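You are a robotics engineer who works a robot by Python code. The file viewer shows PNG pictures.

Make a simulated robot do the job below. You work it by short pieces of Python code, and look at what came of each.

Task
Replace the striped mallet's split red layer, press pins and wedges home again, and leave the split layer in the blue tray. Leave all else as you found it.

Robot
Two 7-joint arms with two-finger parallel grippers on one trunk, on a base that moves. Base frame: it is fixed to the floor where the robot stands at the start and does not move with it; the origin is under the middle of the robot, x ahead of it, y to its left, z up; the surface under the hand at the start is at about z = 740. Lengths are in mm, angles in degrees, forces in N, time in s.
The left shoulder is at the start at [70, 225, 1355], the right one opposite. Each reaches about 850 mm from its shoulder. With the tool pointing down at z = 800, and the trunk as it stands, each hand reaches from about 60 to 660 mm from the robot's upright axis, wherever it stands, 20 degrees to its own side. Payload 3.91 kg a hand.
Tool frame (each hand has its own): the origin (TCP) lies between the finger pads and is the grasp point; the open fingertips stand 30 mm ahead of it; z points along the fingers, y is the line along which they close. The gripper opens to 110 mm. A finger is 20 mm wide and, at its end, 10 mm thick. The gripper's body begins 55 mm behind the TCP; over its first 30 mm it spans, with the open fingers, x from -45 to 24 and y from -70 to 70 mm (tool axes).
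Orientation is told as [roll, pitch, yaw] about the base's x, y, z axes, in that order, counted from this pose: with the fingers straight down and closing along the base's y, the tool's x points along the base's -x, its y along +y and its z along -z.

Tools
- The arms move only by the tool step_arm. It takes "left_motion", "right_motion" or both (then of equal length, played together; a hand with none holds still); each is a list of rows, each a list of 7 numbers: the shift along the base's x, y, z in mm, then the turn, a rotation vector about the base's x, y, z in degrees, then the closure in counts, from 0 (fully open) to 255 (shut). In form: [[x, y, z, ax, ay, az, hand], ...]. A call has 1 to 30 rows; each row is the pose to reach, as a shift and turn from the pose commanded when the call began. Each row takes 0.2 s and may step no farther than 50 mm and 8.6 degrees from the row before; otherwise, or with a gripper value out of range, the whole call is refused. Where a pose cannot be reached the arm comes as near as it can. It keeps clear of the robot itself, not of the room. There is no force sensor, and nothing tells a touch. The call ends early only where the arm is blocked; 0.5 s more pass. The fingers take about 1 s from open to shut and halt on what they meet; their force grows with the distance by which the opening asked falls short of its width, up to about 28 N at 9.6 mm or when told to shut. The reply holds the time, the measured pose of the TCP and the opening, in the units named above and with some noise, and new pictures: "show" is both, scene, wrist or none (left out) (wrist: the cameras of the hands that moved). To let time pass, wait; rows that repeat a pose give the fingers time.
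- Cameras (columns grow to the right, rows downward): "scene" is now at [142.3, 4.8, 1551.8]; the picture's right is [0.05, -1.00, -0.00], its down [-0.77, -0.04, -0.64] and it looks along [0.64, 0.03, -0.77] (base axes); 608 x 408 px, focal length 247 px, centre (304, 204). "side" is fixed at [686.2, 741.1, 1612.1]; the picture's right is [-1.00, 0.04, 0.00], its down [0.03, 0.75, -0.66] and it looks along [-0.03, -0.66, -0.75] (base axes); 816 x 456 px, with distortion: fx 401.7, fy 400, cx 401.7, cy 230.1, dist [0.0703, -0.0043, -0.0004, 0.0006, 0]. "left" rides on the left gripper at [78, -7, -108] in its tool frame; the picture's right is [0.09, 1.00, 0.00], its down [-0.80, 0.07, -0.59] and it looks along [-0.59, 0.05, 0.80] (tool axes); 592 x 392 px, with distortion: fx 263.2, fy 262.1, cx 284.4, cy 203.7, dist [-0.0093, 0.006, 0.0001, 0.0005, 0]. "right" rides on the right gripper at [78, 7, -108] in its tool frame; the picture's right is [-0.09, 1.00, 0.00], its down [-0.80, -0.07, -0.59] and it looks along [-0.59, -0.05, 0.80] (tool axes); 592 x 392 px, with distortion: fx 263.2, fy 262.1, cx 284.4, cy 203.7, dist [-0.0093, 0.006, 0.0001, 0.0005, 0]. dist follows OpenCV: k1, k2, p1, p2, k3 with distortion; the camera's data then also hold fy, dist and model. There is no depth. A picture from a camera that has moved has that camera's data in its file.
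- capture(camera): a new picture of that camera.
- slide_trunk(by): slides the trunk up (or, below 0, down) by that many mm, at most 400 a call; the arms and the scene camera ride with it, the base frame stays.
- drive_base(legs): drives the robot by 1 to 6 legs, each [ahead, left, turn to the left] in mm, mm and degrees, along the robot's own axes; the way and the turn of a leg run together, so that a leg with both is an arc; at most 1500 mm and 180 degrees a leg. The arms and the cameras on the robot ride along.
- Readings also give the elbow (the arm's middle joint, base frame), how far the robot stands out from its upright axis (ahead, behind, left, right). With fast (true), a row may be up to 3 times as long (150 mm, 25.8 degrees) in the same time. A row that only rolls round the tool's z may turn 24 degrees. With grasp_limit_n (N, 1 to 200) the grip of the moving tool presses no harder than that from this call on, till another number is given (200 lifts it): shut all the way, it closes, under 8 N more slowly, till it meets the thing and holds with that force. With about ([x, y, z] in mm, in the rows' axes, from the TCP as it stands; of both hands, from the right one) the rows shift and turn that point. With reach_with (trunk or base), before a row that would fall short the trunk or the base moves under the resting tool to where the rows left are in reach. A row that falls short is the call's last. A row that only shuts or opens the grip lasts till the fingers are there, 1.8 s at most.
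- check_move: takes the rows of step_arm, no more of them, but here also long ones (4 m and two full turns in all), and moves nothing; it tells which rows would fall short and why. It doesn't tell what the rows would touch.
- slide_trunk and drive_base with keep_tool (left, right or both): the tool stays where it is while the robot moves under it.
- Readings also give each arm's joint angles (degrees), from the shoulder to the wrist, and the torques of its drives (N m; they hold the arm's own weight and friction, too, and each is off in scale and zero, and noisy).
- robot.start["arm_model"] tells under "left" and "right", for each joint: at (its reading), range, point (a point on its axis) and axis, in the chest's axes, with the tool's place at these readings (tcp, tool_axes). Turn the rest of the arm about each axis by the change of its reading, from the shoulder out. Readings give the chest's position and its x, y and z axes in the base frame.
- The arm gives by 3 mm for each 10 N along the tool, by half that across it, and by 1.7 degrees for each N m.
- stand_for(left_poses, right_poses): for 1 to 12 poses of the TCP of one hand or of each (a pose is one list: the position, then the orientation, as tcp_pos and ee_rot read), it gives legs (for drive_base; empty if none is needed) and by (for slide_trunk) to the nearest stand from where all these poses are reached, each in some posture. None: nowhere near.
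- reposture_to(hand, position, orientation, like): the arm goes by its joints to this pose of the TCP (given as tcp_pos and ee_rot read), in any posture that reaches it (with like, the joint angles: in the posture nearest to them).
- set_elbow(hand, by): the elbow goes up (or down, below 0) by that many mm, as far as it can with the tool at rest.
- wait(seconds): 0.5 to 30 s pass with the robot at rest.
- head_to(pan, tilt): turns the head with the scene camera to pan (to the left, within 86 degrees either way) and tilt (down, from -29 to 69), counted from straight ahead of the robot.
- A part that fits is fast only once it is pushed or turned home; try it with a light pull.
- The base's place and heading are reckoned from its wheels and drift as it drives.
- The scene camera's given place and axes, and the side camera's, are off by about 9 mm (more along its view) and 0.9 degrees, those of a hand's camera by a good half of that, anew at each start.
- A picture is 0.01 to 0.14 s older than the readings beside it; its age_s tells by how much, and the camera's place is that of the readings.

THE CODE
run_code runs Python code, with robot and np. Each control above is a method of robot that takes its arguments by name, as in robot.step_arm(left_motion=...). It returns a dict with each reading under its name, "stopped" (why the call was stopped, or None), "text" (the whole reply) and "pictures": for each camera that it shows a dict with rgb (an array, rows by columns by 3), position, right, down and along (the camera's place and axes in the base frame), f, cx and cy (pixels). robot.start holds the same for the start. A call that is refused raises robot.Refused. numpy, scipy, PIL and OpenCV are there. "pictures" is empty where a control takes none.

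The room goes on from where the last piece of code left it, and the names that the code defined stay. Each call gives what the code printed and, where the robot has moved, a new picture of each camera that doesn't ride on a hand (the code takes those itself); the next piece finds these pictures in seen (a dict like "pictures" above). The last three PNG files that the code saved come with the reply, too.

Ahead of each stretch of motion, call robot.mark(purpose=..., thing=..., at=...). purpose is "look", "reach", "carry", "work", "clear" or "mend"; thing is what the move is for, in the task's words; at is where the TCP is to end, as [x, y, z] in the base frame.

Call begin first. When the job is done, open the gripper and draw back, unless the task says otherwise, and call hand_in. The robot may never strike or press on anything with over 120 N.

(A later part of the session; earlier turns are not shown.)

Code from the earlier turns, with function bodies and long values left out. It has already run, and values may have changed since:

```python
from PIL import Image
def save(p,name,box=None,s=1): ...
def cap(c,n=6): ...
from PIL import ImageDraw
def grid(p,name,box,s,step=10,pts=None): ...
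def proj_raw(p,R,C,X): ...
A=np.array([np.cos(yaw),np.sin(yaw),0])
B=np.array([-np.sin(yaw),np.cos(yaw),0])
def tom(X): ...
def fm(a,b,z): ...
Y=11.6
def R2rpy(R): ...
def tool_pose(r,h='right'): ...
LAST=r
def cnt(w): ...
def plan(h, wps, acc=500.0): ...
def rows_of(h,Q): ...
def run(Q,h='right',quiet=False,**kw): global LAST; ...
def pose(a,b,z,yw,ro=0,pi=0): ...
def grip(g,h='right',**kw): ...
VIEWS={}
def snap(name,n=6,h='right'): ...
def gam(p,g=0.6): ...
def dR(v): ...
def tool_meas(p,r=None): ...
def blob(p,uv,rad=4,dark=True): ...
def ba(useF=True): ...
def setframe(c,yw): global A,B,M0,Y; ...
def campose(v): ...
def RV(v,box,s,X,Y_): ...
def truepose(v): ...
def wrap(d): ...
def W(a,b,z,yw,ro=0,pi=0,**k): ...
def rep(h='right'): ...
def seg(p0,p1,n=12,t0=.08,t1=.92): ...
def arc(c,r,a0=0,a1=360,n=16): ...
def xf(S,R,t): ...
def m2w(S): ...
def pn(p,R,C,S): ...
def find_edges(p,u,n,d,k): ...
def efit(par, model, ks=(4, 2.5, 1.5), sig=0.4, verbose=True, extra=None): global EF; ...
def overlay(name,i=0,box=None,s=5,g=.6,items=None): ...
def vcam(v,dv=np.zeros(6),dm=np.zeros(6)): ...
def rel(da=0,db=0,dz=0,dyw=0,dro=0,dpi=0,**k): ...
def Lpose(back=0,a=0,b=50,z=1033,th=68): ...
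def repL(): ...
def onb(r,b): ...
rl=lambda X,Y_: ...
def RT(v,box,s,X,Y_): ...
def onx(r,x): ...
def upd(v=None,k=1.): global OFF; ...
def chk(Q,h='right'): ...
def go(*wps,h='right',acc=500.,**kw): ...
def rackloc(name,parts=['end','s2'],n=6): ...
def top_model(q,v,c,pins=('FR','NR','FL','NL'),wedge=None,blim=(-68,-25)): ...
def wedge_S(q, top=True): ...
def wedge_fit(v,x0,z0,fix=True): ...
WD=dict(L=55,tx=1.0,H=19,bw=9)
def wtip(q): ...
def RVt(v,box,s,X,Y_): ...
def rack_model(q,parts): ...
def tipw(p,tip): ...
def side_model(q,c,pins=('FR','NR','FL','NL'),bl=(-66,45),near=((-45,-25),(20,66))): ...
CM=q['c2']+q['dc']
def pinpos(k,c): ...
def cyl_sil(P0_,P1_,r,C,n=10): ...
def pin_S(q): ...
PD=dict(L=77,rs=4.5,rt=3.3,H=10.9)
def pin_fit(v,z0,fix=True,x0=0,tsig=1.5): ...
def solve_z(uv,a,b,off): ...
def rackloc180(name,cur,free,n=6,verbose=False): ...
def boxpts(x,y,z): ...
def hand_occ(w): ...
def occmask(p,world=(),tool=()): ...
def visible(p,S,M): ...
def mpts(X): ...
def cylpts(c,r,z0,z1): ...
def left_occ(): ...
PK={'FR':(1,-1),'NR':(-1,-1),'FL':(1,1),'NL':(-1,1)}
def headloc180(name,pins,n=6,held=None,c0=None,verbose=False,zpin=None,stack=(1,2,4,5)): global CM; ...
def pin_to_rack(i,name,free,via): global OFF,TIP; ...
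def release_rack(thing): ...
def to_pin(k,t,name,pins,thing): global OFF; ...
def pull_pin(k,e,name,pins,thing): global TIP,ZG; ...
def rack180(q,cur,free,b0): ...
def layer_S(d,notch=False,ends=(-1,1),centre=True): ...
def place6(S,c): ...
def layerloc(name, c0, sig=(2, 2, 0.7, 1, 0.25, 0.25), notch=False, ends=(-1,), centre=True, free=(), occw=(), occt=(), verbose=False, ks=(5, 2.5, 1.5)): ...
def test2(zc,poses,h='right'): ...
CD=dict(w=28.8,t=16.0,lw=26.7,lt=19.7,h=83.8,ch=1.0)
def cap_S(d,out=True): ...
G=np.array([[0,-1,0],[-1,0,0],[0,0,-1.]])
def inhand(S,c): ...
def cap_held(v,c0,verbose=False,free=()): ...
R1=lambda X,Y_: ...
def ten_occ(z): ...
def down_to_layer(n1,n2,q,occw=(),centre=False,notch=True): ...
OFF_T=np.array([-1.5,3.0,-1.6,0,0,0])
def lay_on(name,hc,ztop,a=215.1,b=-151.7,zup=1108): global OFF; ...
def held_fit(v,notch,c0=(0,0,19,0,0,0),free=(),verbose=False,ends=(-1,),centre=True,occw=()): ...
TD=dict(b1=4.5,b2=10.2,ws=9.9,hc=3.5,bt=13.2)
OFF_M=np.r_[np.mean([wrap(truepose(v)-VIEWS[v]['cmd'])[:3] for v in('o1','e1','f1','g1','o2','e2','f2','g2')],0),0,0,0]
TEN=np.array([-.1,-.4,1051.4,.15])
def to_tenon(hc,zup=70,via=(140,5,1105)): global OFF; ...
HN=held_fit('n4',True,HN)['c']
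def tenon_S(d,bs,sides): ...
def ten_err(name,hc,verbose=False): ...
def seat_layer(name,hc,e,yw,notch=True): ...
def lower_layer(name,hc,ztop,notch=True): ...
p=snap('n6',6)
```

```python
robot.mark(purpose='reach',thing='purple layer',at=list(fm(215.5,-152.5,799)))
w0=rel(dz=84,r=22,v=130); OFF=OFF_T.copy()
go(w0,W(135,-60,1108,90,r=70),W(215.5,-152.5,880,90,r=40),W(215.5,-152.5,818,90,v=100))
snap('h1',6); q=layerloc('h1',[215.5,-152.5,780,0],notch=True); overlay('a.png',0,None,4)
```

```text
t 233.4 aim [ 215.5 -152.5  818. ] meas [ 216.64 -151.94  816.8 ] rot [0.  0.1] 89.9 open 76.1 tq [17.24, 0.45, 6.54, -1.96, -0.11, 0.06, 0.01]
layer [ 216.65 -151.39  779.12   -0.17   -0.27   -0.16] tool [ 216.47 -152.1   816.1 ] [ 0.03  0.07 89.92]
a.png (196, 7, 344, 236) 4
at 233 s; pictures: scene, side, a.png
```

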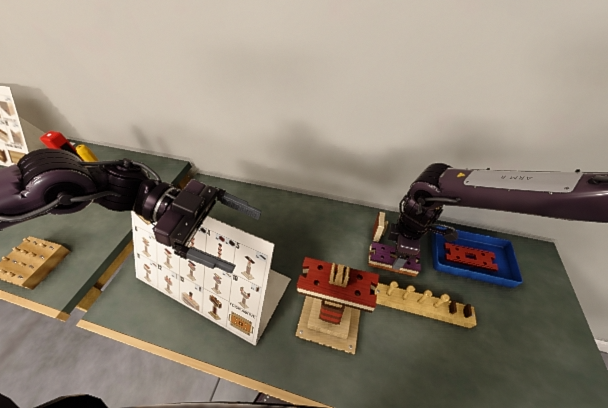

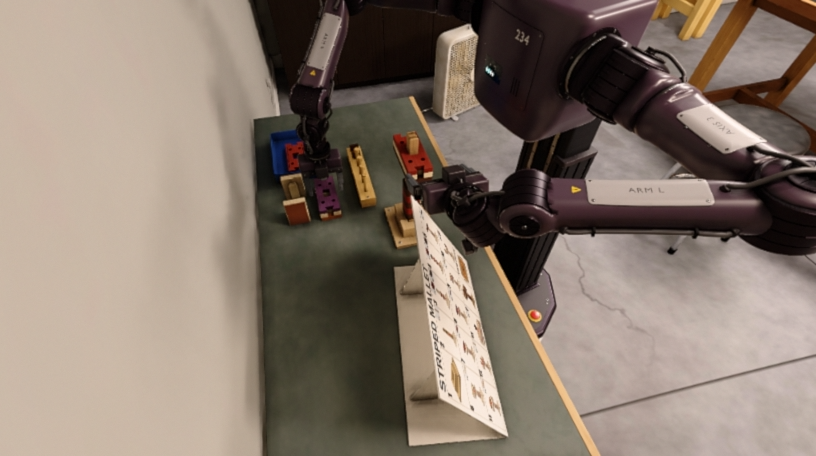

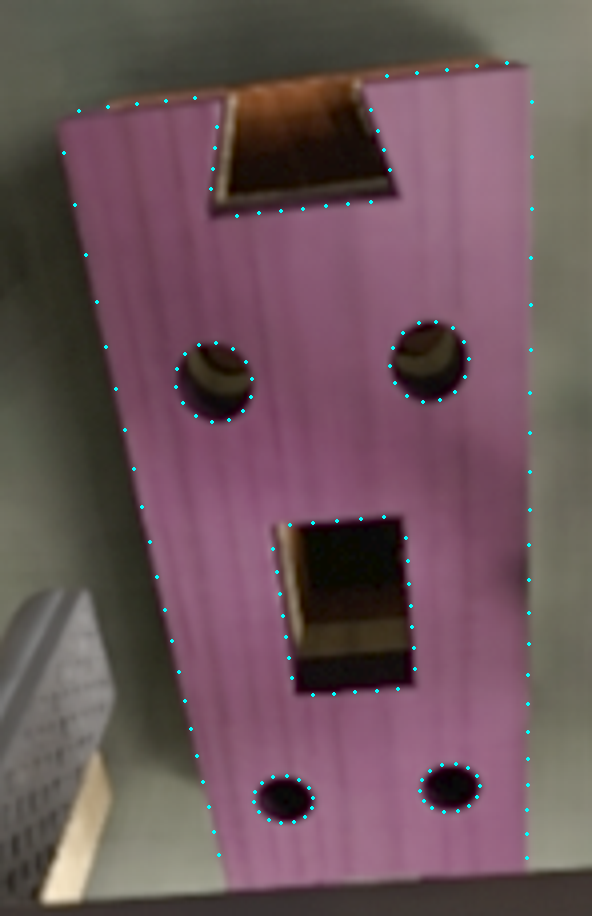

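```python
q,d=down_to_layer('h1','h2',q,centre=True)
assert abs(d[0])<2.5 and abs(d[1])<2.5 and 17.5<d[2]<20.5
grip(255)
snap('h3',6); hc=held_fit('h3',True,(0,-d[1],d[2],0,0,0))['c']; overlay('a.png',0,None,4)
```

```text
t 234.3 aim [ 215.64 -151.93  799.92] meas [ 215.82 -151.97  799.8 ] rot [0.  0.1] 89.9 open 76.1 tq [18.31, 1.1, 6.16, -2.02, 0.0, -0.08, 0.1]
layer [ 216.21 -151.82  780.65   -0.18   -0.21   -0.37] tool [ 215.85 -151.4   800.16] [ 0.02  0.06 89.93]
tool-layer [-0.36  0.43 19.51]
t 236.1 aim [ 215.64 -151.93  799.92] meas [ 215.84 -151.87  799.9 ] rot [0.  0.2] 89.9 open 57.2 tq [18.72, 1.46, 6.14, -2.09, -0.04, 0.1, 0.05]
in hand [ 0.03 -0.92 19.32 -0.12 -0.04 -0.56]
a.png (187, 4, 349, 239) 4
at 236 s; pictures: scene, side, a.png
```

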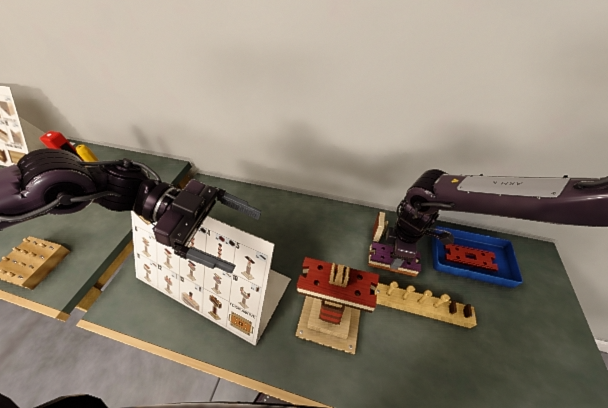

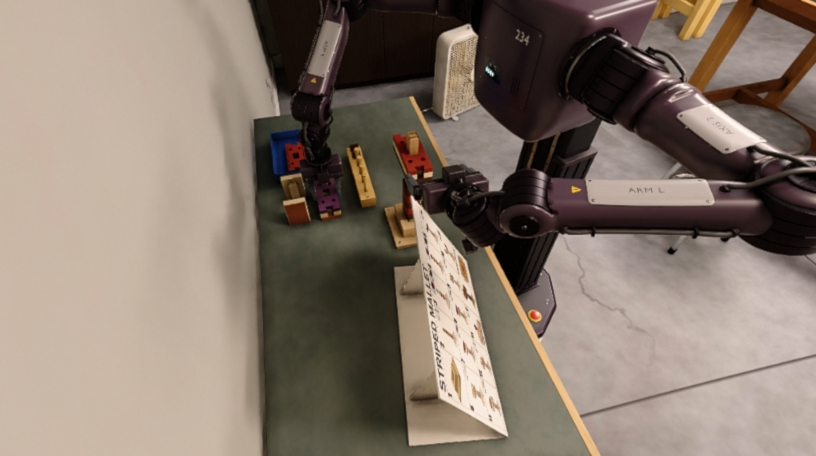

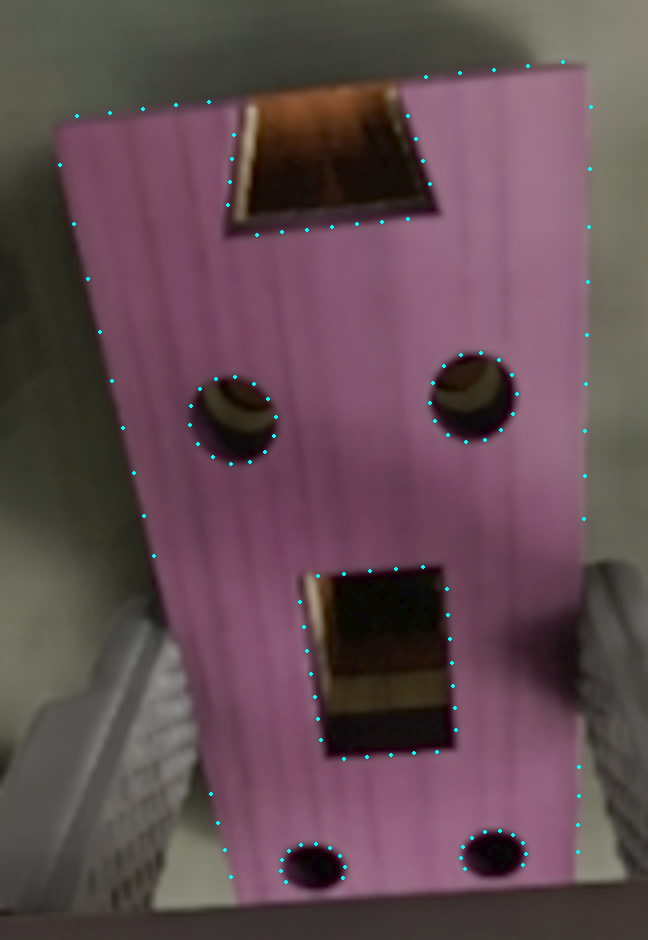

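```python
robot.mark(purpose='carry',thing='purple layer (onto the tenon)',at=list(fm(0,0,1041)))
to_tenon(hc,via=(135,-60,1108))
snap('h4',8); hc=held_fit('h4',True,hc,centre=False)['c']
e,yw=ten_err('h4',hc); overlay('a.png',0,(240,130,320,210),8)
```

```text
t 240.0 aim [  -0.13    0.52 1090.72] meas [  -0.62    2.94 1091.7 ] rot [0.  0.3] 89.9 open 57.2 tq [12.61, 2.64, 5.48, -5.05, -0.22, -0.02, 0.09]
in hand [ 0.09 -0.63 19.67 -0.05  0.26 -0.61]
tenon [  -1.39   -0.52 1051.46] hole [  -1.15    1.89 1058.11] err [0.25 2.41 6.65] layer yaw -0.1 tilt [0.06 0.26]
a.png (240, 130, 320, 210) 8
at 240 s; pictures: scene, side, a.png
```

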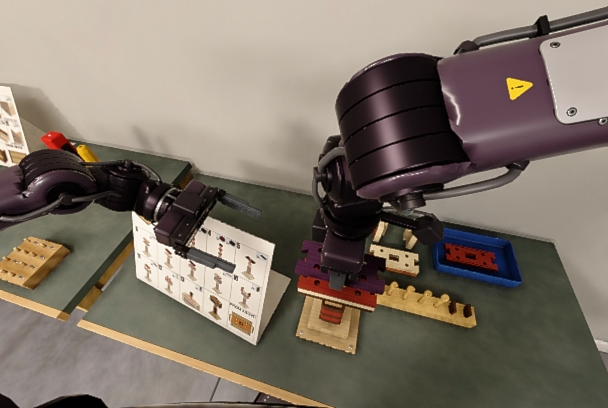

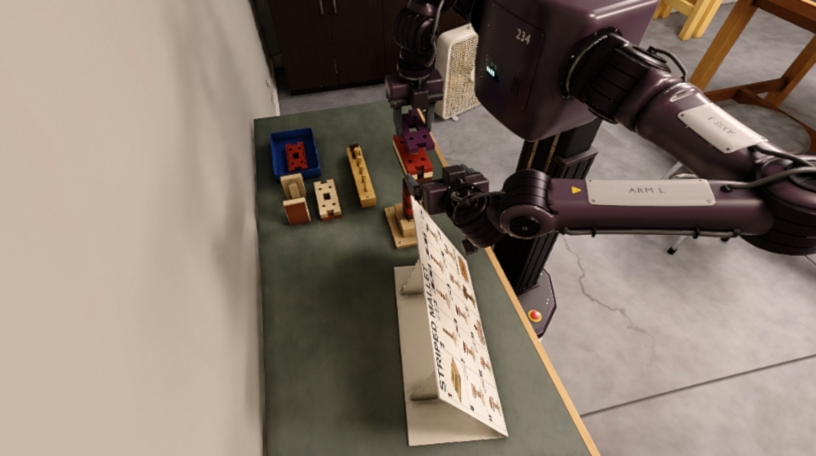

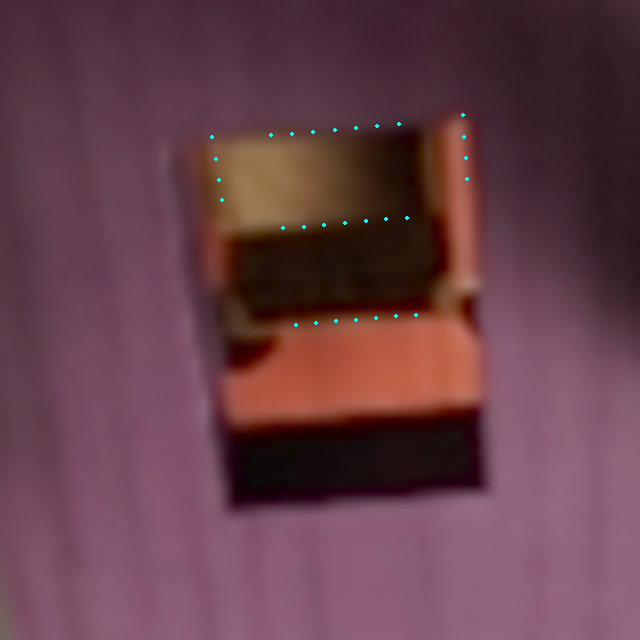

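```python
grid(gam(VIEWS['h4'],.6),'a.png',(255,135,310,200),12,step=5)
grid(gam(VIEWS['n5a'],.6),'b.png',(255,135,310,200),12,step=5)
c=np.r_[TEN,0,0]
for nm in ['h4','n5a']:
    S=m2w(place6(tenon_S(TD,[-4.06,4.06,TD['bt']],[(-3.5,3.5)]),c)); u=proj_raw(*vcam(nm),S[:,:3]); print(nm,tom(truepose(nm)[:3]),u[[0,6,7,13,14,20,21,24,25,28]].round(1).tolist())
p=cap('left',6); grid(gam(p,.8),'c.png',(230,60,340,200),6)
```

```text
h4 [  -1.35    2.61 1091.77] [[287.8, 145.8], [271.9, 147.2], [288.9, 157.5], [273.4, 158.8], [290.1, 169.6], [275.1, 170.8], [264.6, 147.5], [265.8, 155.3], [295.8, 144.7], [296.5, 152.7]]
n5a [   0.71   -0.37 1087.15] [[291.7, 153.2], [275.5, 154.6], [292.7, 164.8], [277.0, 166.1], [293.8, 176.8], [278.6, 178.0], [268.1, 154.6], [269.2, 162.5], [299.7, 151.9], [300.3, 159.9]]
at 240 s; pictures: a.png, b.png, c.png
```

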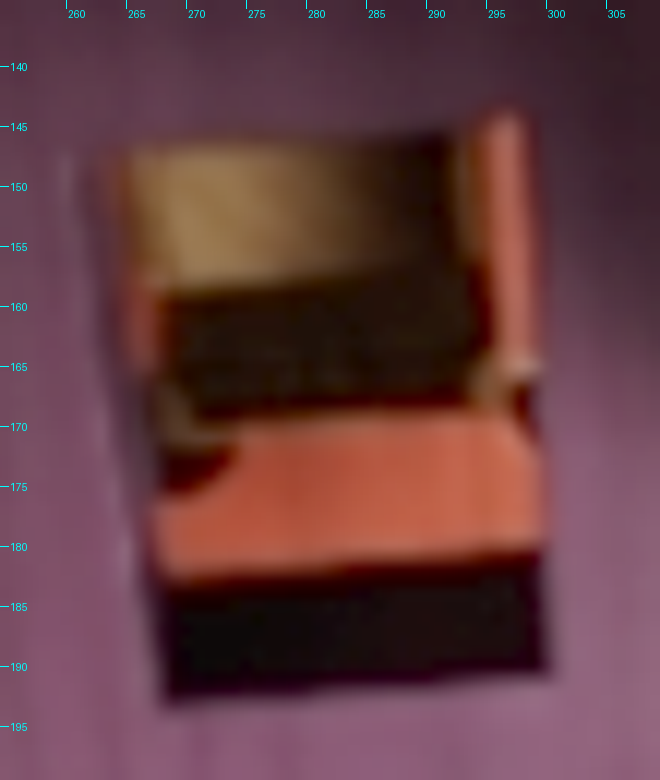

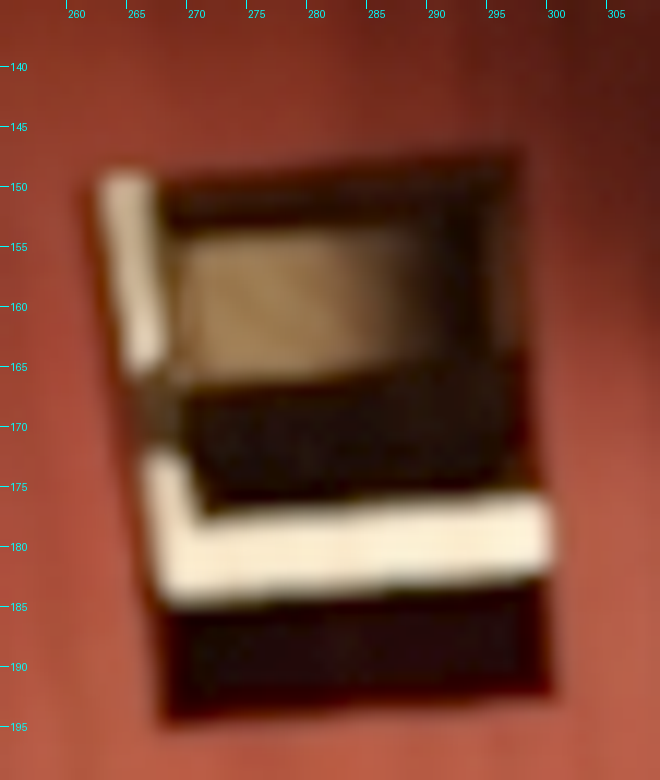

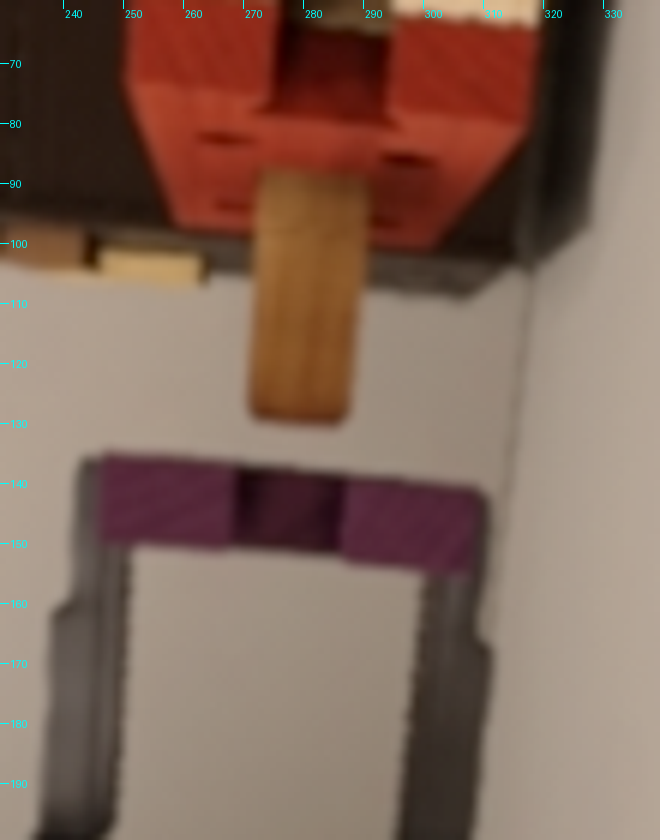

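```python
def ten_err(name,hc,verbose=False):
    c=np.r_[TEN,0,0]
    qq=efit(dict(d=([0,0,0.],[.6,1.2,.45])),lambda q_:[(*vcam(name),m2w(place6(tenon_S({**TD,'ws':9.85},[-4.06,4.06,TD['bt']],[(-3.5,3.5)]),c+np.r_[q_['d'],0,0,0])))],ks=(2,1.5,1.5),verbose=verbose)
    T,Rt=VIEWS[name]['tm']; hole=tom(T+Rt@inhand(np.array([[0,0,-14.,1,0,0]]),hc)[0,:3]); ten=TEN[:3]+qq['d']
    yw=R2rpy(Rt)[2]-Y-90+hc[3]
    print('tenon',ten,'hole',hole,'err',hole-ten,'layer yaw',round(yw,2),'tilt',R2rpy(Rt)[:2]); return hole-ten,yw
TEN=np.array([.1,-.3,1051.4,0.05])
e,yw=ten_err('h4',hc)
assert e[0]<-.6
ok=seat_layer('h5',hc,e,yw); print(ok)
```

```text
tenon [  -0.47   -0.38 1051.13] hole [  -1.15    1.89 1058.11] err [-0.68  2.27  6.97] layer yaw -0.1 tilt [0.06 0.26]
t 241.4 aim [   0.38   -1.18 1086.72] meas [   0.35   -1.15 1086.4 ] rot [-0.1  0.3] 89.9 open 57.2 tq [11.86, 3.03, 5.43, -5.22, 0.0, -0.01, 0.07]
tenon [  -0.17    0.18 1051.18] hole [   0.68   -1.73 1053.09] err [ 0.84 -1.91  1.91] layer yaw -0.11 tilt [-0.04  0.22]
t 241.9 aim [  -0.25    0.25 1086.72] meas [  -1.69   -0.61 1087.5 ] rot [-0.1  0.3] 89.9 open 57.2 tq [12.03, 2.41, 5.19, -5.05, -0.05, 0.01, 0.07]
tenon [  -0.15    0.18 1051.32] hole [  -1.38   -0.42 1053.97] err [-1.23 -0.6   2.65] layer yaw -0.1 tilt [-0.01  0.25]
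t 242.4 aim [   0.67    0.7  1086.57] meas [  -0.55    0.37 1086.5 ] rot [0.  0.3] 89.9 open 57.2 tq [12.04, 2.2, 5.43, -5.59, -0.03, -0.01, 0.07]
tenon [   0.8    -0.34 1051.3 ] hole [   0.49   -0.39 1052.64] err [-0.31 -0.05  1.33] layer yaw -0.08 tilt [0.09 0.21]
t 243.6 aim [   0.86    0.73 1076.24] meas [   1.11    1.45 1076.8 ] rot [0.  0.3] 89.9 open 57.2 tq [13.01, 2.49, 6.12, -5.32, -0.24, 0.06, -0.01]
in hand [ 0.06 -0.62 19.73 -0.03  0.25 -0.77]
underside z 1042.320631883686
True
at 244 s; pictures: scene, side, a.png, b.png
```

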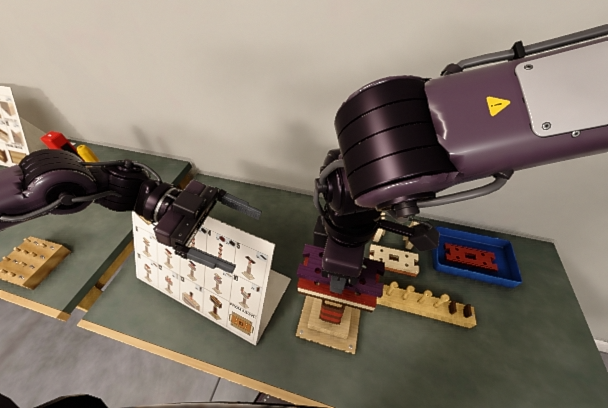

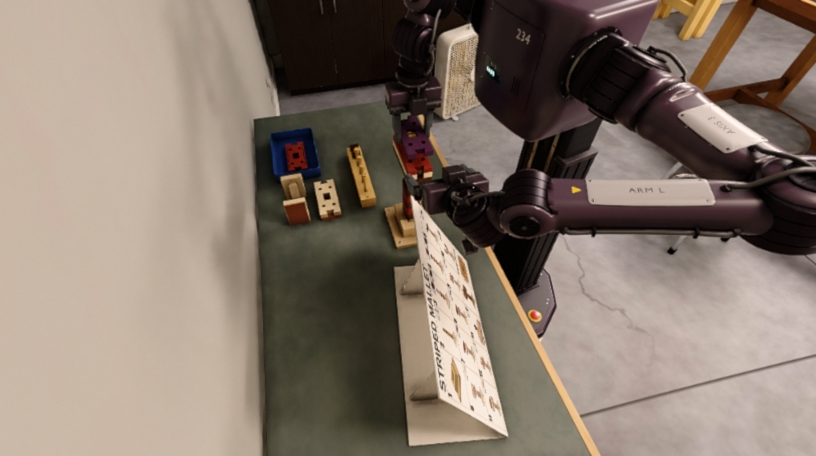

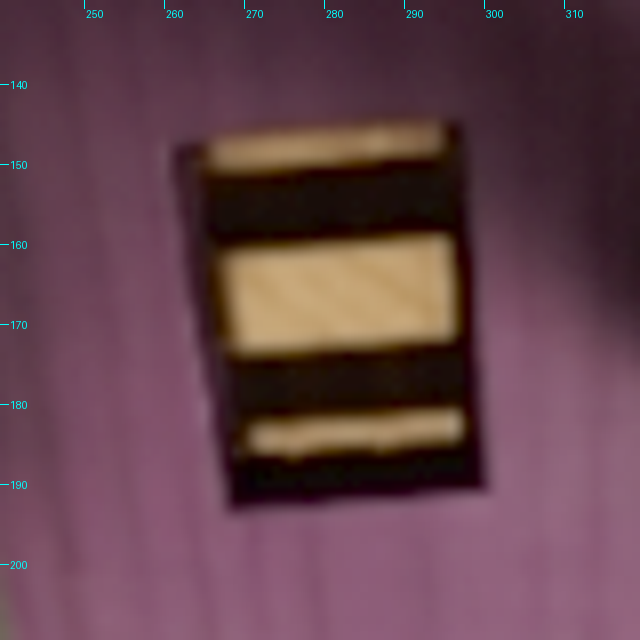

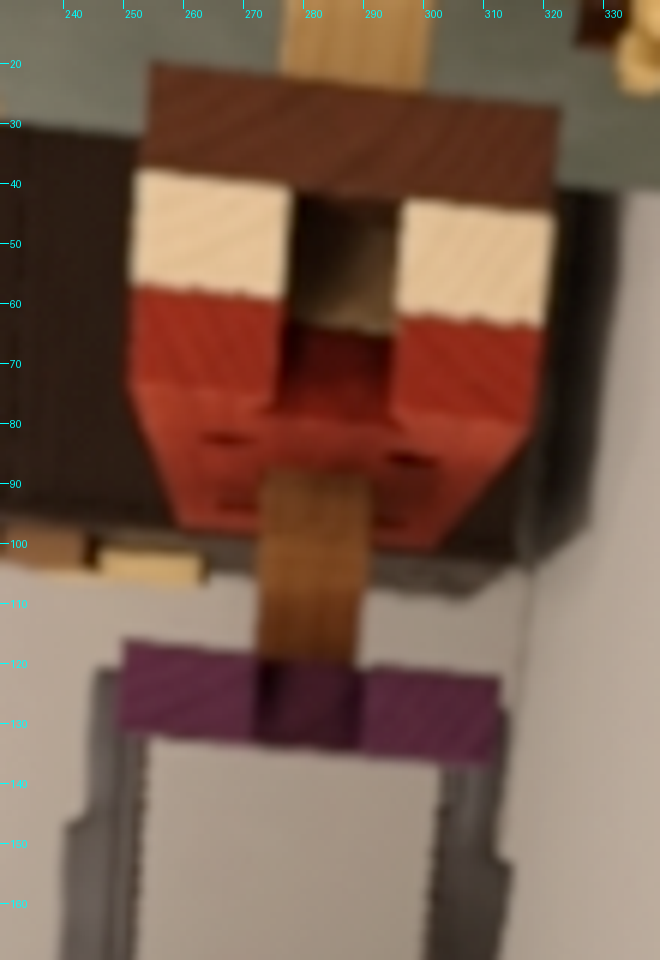

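```python
lower_layer('h5',hc,1007.5)
```

```text
t 245.1 aim [   0.86    0.73 1039.85] meas [  -0.64    1.41 1039.6 ] rot [0.  0.2] 89.9 open 57.2 tq [11.14, 1.87, 4.64, -4.34, -0.05, -0.18, 0.05]
in hand [ 0.11 -0.82 19.54 -0.11  0.27 -0.63]
underside z 1007.0566804068469 wanted 1007.5 yaw -0.1205799367471199
at 245 s; pictures: scene, side, b.png
```

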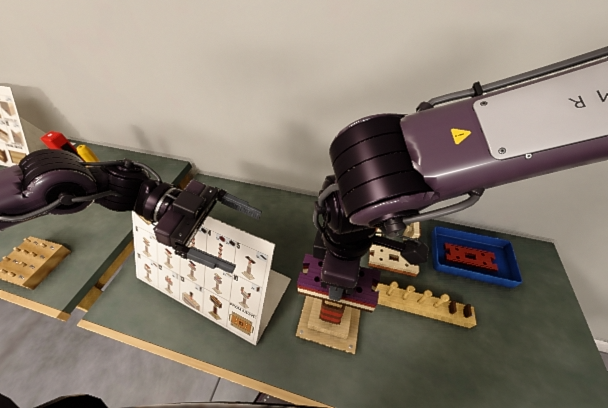

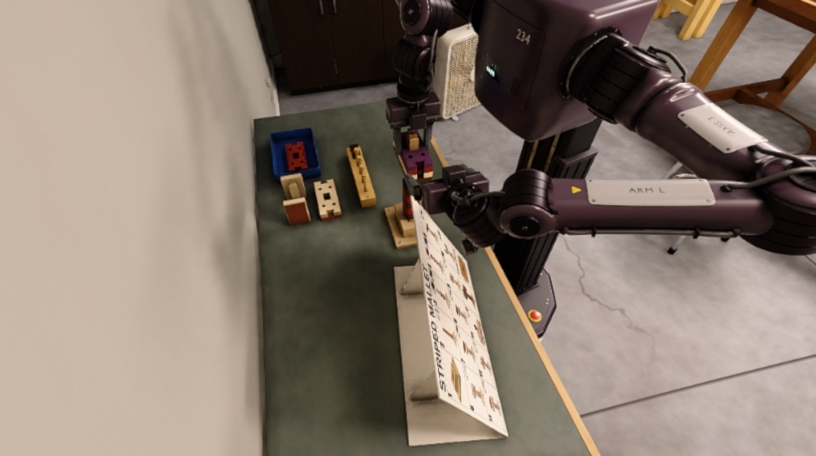

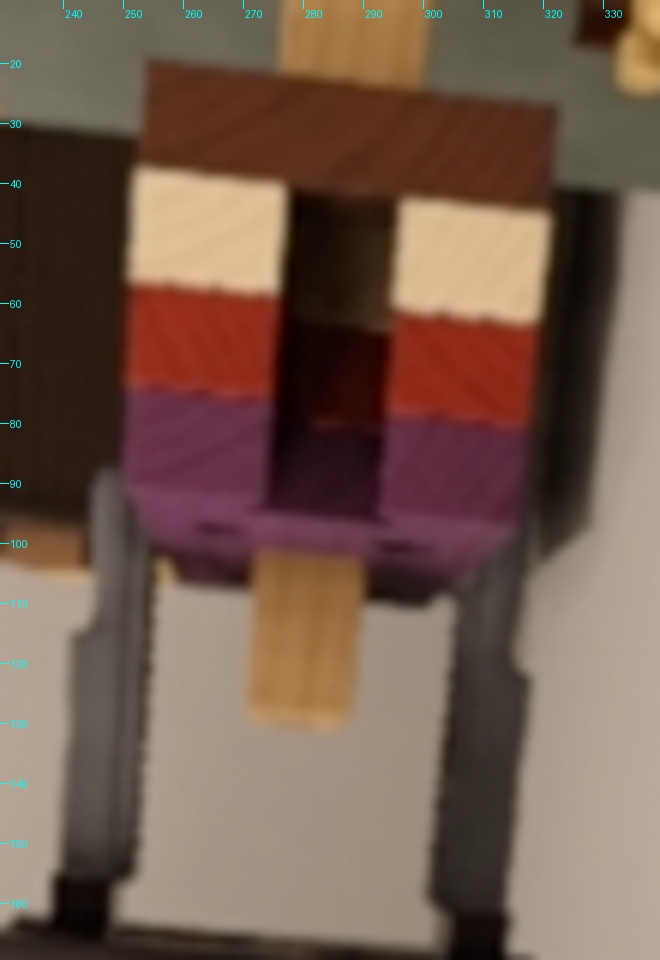

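```python
robot.mark(purpose='clear',thing='purple layer',at=list(fm(0,0,1108)))
grip(cnt(76))
p=snap('h6',6); q=layerloc('h6',[0,0,1021.3,0],notch=True,centre=False,occw=ten_occ(1021.6))
robot.mark(purpose='reach',thing='upper cream layer',at=list(fm(216,-151.5,785)))
w0=rel(dz=70,r=20,v=130); OFF=OFF_T.copy()
go(w0,W(135,-60,1108,90,r=70),W(215.6,-151.7,866,90,r=40),W(215.6,-151.7,804.5,90,v=100))
snap('i1',6); q=layerloc('i1',[216,-151.5,766,0],notch=True); overlay('a.png',0,None,4)
```

```text
t 246.1 aim [   0.86    0.73 1039.85] meas [   0.75    0.71 1039.5 ] rot [0.2 0.3] 90.5 open 76.0 tq [13.32, 1.79, 5.6, -3.71, -0.14, 0.02, 0.12]
layer [   0.37   -0.49 1021.35    0.24    0.11   -0.09] tool [   0.33    0.44 1039.22] [ 0.22  0.25 90.48]
t 249.9 aim [ 215.6 -151.7  804.5] meas [ 216.13 -151.01  804.3 ] rot [0.1 0.2] 90.1 open 76.0 tq [17.57, 1.52, 5.45, -2.14, -0.01, -0.1, 0.05]
layer [ 216.24 -151.11  766.03    0.2    -0.28   -0.08] tool [ 216.48 -151.41  803.74] [ 0.21  0.15 90.04]
a.png (197, 6, 343, 240) 4
at 250 s; pictures: scene, side, a.png
```

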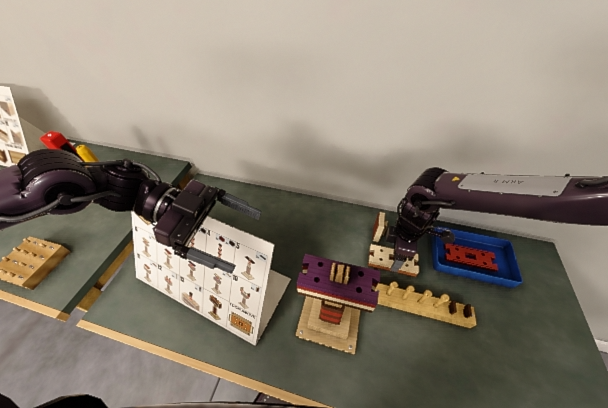

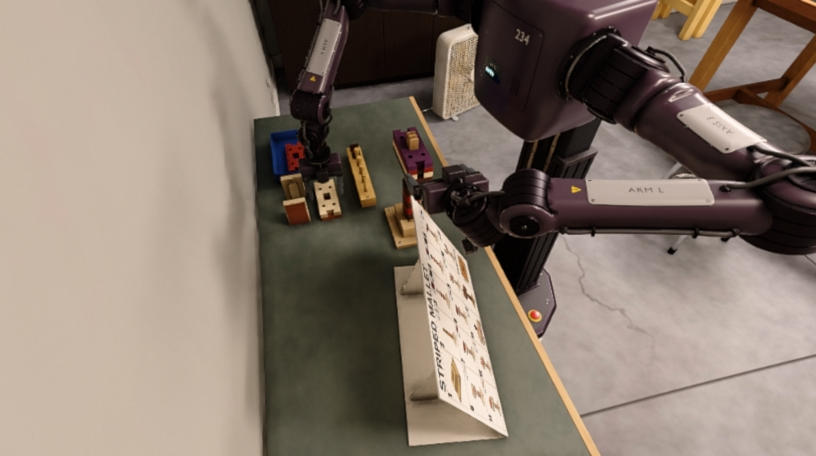

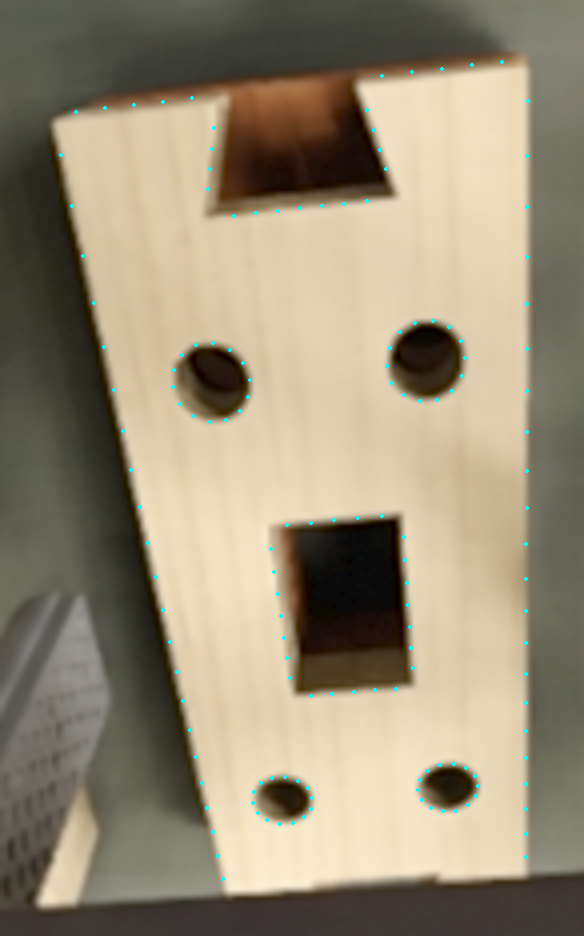

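```python
q,d=down_to_layer('i1','i2',q,centre=True)
assert abs(d[0])<2.5 and abs(d[1])<2.5 and 17.5<d[2]<20.5
grip(255)
snap('i3',6); hc=held_fit('i3',True,(0,-d[1],d[2],0,0,0))['c']
assert 56<LAST['right_opening']<58.5
robot.mark(purpose='carry',thing='upper cream layer (onto the tenon)',at=list(fm(0,0,1055)))
OFF_M=OFF_M+np.r_[-.5*A+.8*B+[0,0,.4],0,0,0]
to_tenon(hc,via=(135,-60,1108))
snap('i4',8); hc=held_fit('i4',True,hc,centre=False)['c']
e,yw=ten_err('i4',hc); overlay('a.png',0,(240,130,320,210),8)
```

```text
t 250.9 aim [ 215.4  -151.46  785.7 ] meas [ 217.33 -150.65  784.1 ] rot [0.1 0.2] 90.1 open 76.0 tq [17.28, 1.87, 5.68, -1.92, -0.04, -0.03, 0.03]
layer [ 216.32 -150.64  765.85    0.21   -0.14   -0.15] tool [ 217.09 -150.84  783.96] [ 0.15  0.12 90.02]
tool-layer [ 0.77 -0.2  18.11]
t 252.1 aim [ 215.4  -151.46  785.7 ] meas [ 217.33 -150.65  784.4 ] rot [-0.2  0.2] 90.0 open 57.2 tq [17.4, 1.98, 5.46, -2.01, -0.22, -0.19, 0.07]
in hand [ 0.08 -0.21 18.45  0.01 -0.12 -0.1 ]
t 255.8 aim [   0.02   -0.09 1089.85] meas [   1.72   -1.44 1090.3 ] rot [-0.2  0.3] 90.0 open 57.2 tq [12.34, 2.42, 5.17, -5.06, -0.03, -0.01, 0.07]
in hand [ 0.11 -0.07 18.57  0.04  0.07  0.07]
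tenon [   1.28   -0.46 1051.38] hole [   1.51   -1.28 1057.23] err [ 0.23 -0.82  5.85] layer yaw 0.11 tilt [-0.14  0.24]
a.png (240, 130, 320, 210) 8
at 256 s; pictures: scene, side, a.png
```

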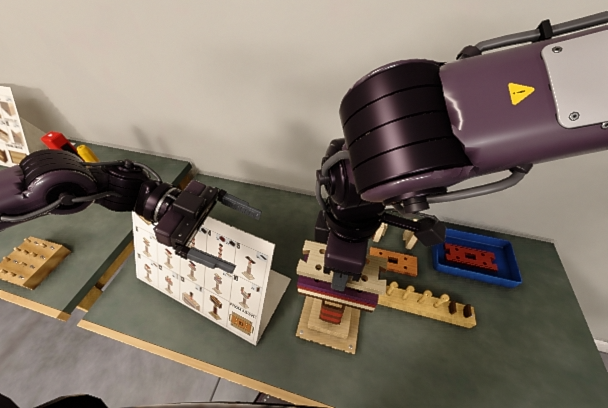

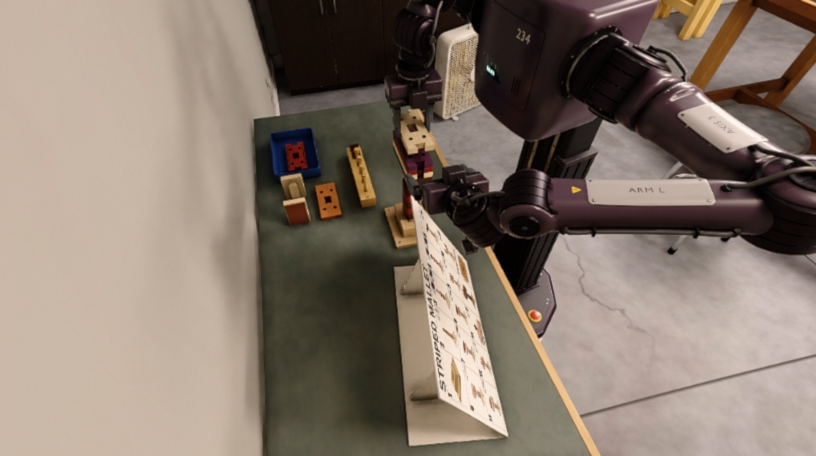

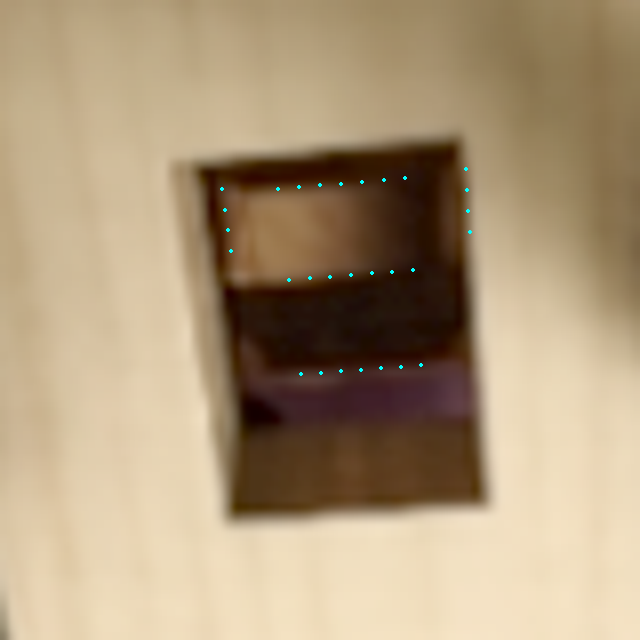

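```python
def seat_direct(name,hc,e,notch=True,k=.6):
    go(rel(da=-e[0]*k,db=-e[1]*k,dz=-(e[2]-.5),v=20),rel(da=-e[0]*k,db=-e[1]*k,dz=-(e[2]+8),v=15))
    p=snap(name+'i',6); t=truepose(name+'i'); h2=held_fit(name+'i',notch,hc,centre=False,ends=(-1,))['c']
    print('underside z',t[2]-h2[2]-14); grid(gam(p,.6),'a.png',(240,130,320,210),8)
    return t[2]-h2[2]-14<TEN[2]-6
ok=seat_direct('i5',hc,np.array([.8,-.82,5.85])); print(ok)
if ok: lower_layer('i5',hc,1021.5)
```

```text
t 257.2 aim [  -0.46    0.4  1076.  ] meas [   0.24   -0.72 1075.9 ] rot [-0.3  0.2] 90.1 open 57.2 tq [11.91, 2.1, 5.67, -5.19, -0.08, 0.02, 0.13]
in hand [ 0.12 -0.05 18.58  0.03  0.05  0.09]
underside z 1043.1843272066974
True
t 258.5 aim [  -0.46    0.4  1052.8 ] meas [  -0.6    -0.33 1054.4 ] rot [-0.3  0.3] 90.1 open 57.2 tq [10.46, 1.96, 3.69, -3.75, -0.04, 0.0, 0.01]
in hand [ 0.12 -0.02 18.62  0.03  0.17  0.09]
underside z 1021.9584311349167 wanted 1021.5 yaw 0.14524687833449196
at 259 s; pictures: scene, side, a.png, b.png
```

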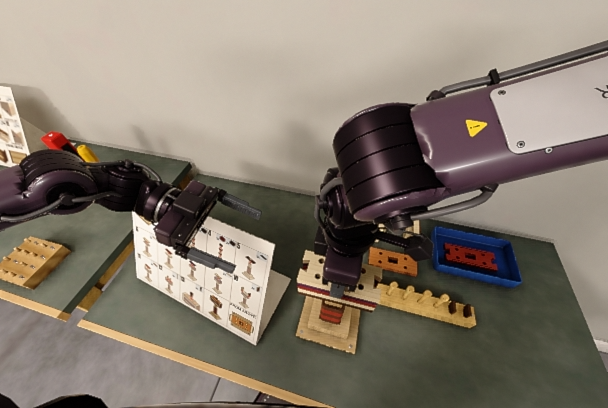

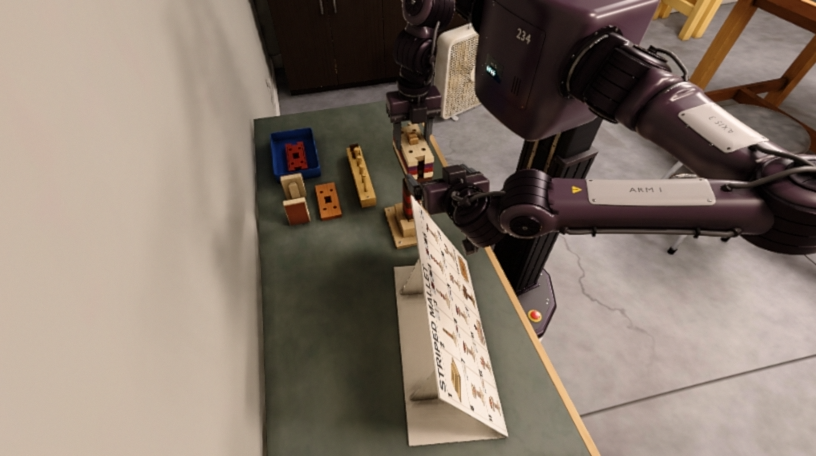

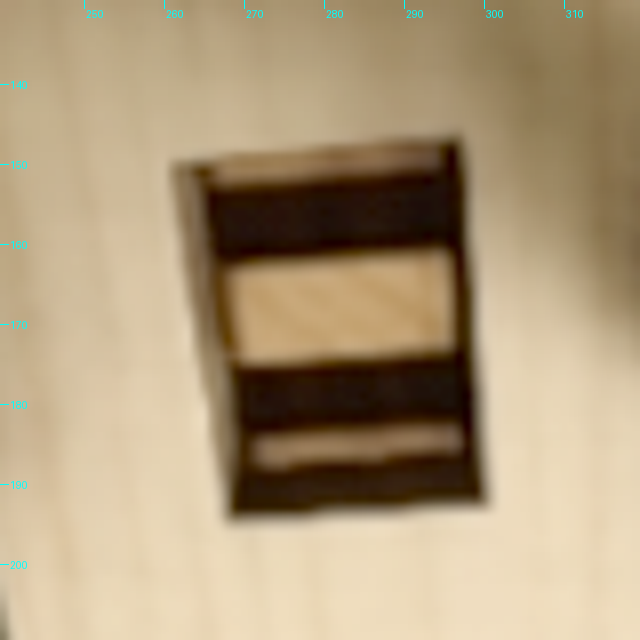

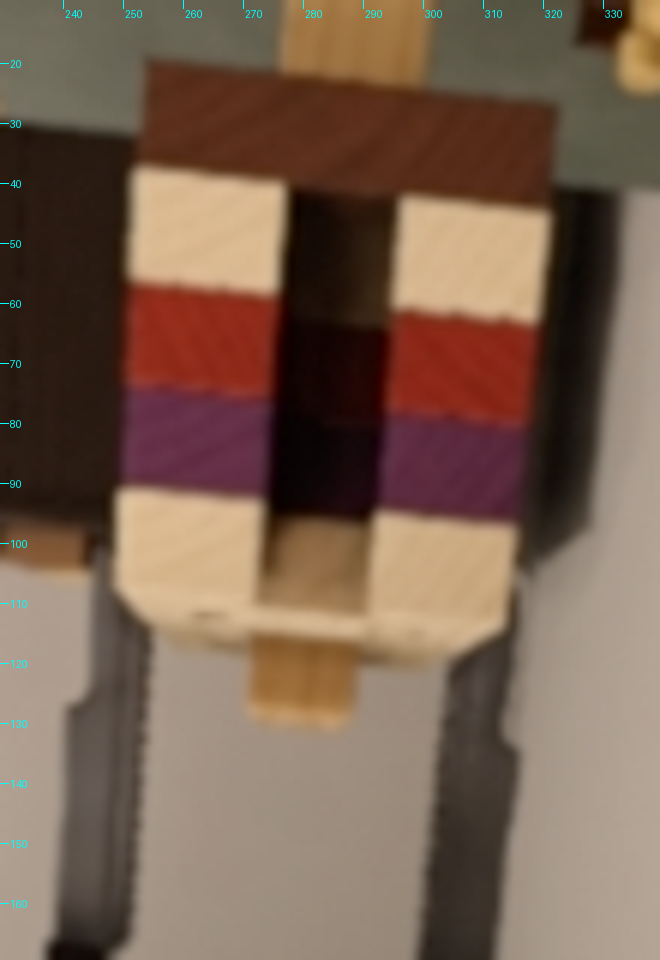

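```python
robot.mark(purpose='clear',thing='upper cream layer',at=list(fm(0,0,1108)))
grip(cnt(78))
p=snap('i6',8); q=layerloc('i6',[0,0,1035.7,0],notch=True,centre=False,occw=ten_occ(1035.7)); HC=q['c'].copy()
def mont(names,box,s,file,g=.7,cols=4):
    ims=[Image.fromarray(gam(VIEWS[n],g)['rgb']).crop(box).resize((int((box[2]-box[0])*s),int((box[3]-box[1])*s)),Image.BICUBIC) for n in names]
    w,h=ims[0].size; M=Image.new('RGB',(w*cols,h*((len(ims)+cols-1)//cols)))
    for i,(im,n) in enumerate(zip(ims,names)):
        d=ImageDraw.Draw(im); d.text((3,3),n+' '+str(tom(truepose(n)[:3]).round(1)),fill=(0,255,255)); M.paste(im,((i%cols)*w,(i//cols)*h))
    M.save(file)
mont(['c1','c2','c3','c4','c5','c6','c7'],(180,20,380,250),2.3,'a.png')
mont(['d1','d2','d3','d4','d5','d6','d7'],(180,20,380,250),2.3,'b.png')
```

```text
t 259.4 aim [  -0.46    0.4  1052.8 ] meas [   1.09   -1.51 1051.5 ] rot [0.1 0.4] 90.1 open 78.0 tq [12.83, 1.93, 5.66, -4.59, -0.12, 0.08, 0.11]
layer [   0.09   -0.45 1036.08    0.1     0.07   -0.07] tool [   0.37   -1.2  1051.86] [ 0.22  0.34 90.09]
at 259 s; pictures: scene, side, a.png, b.png
```

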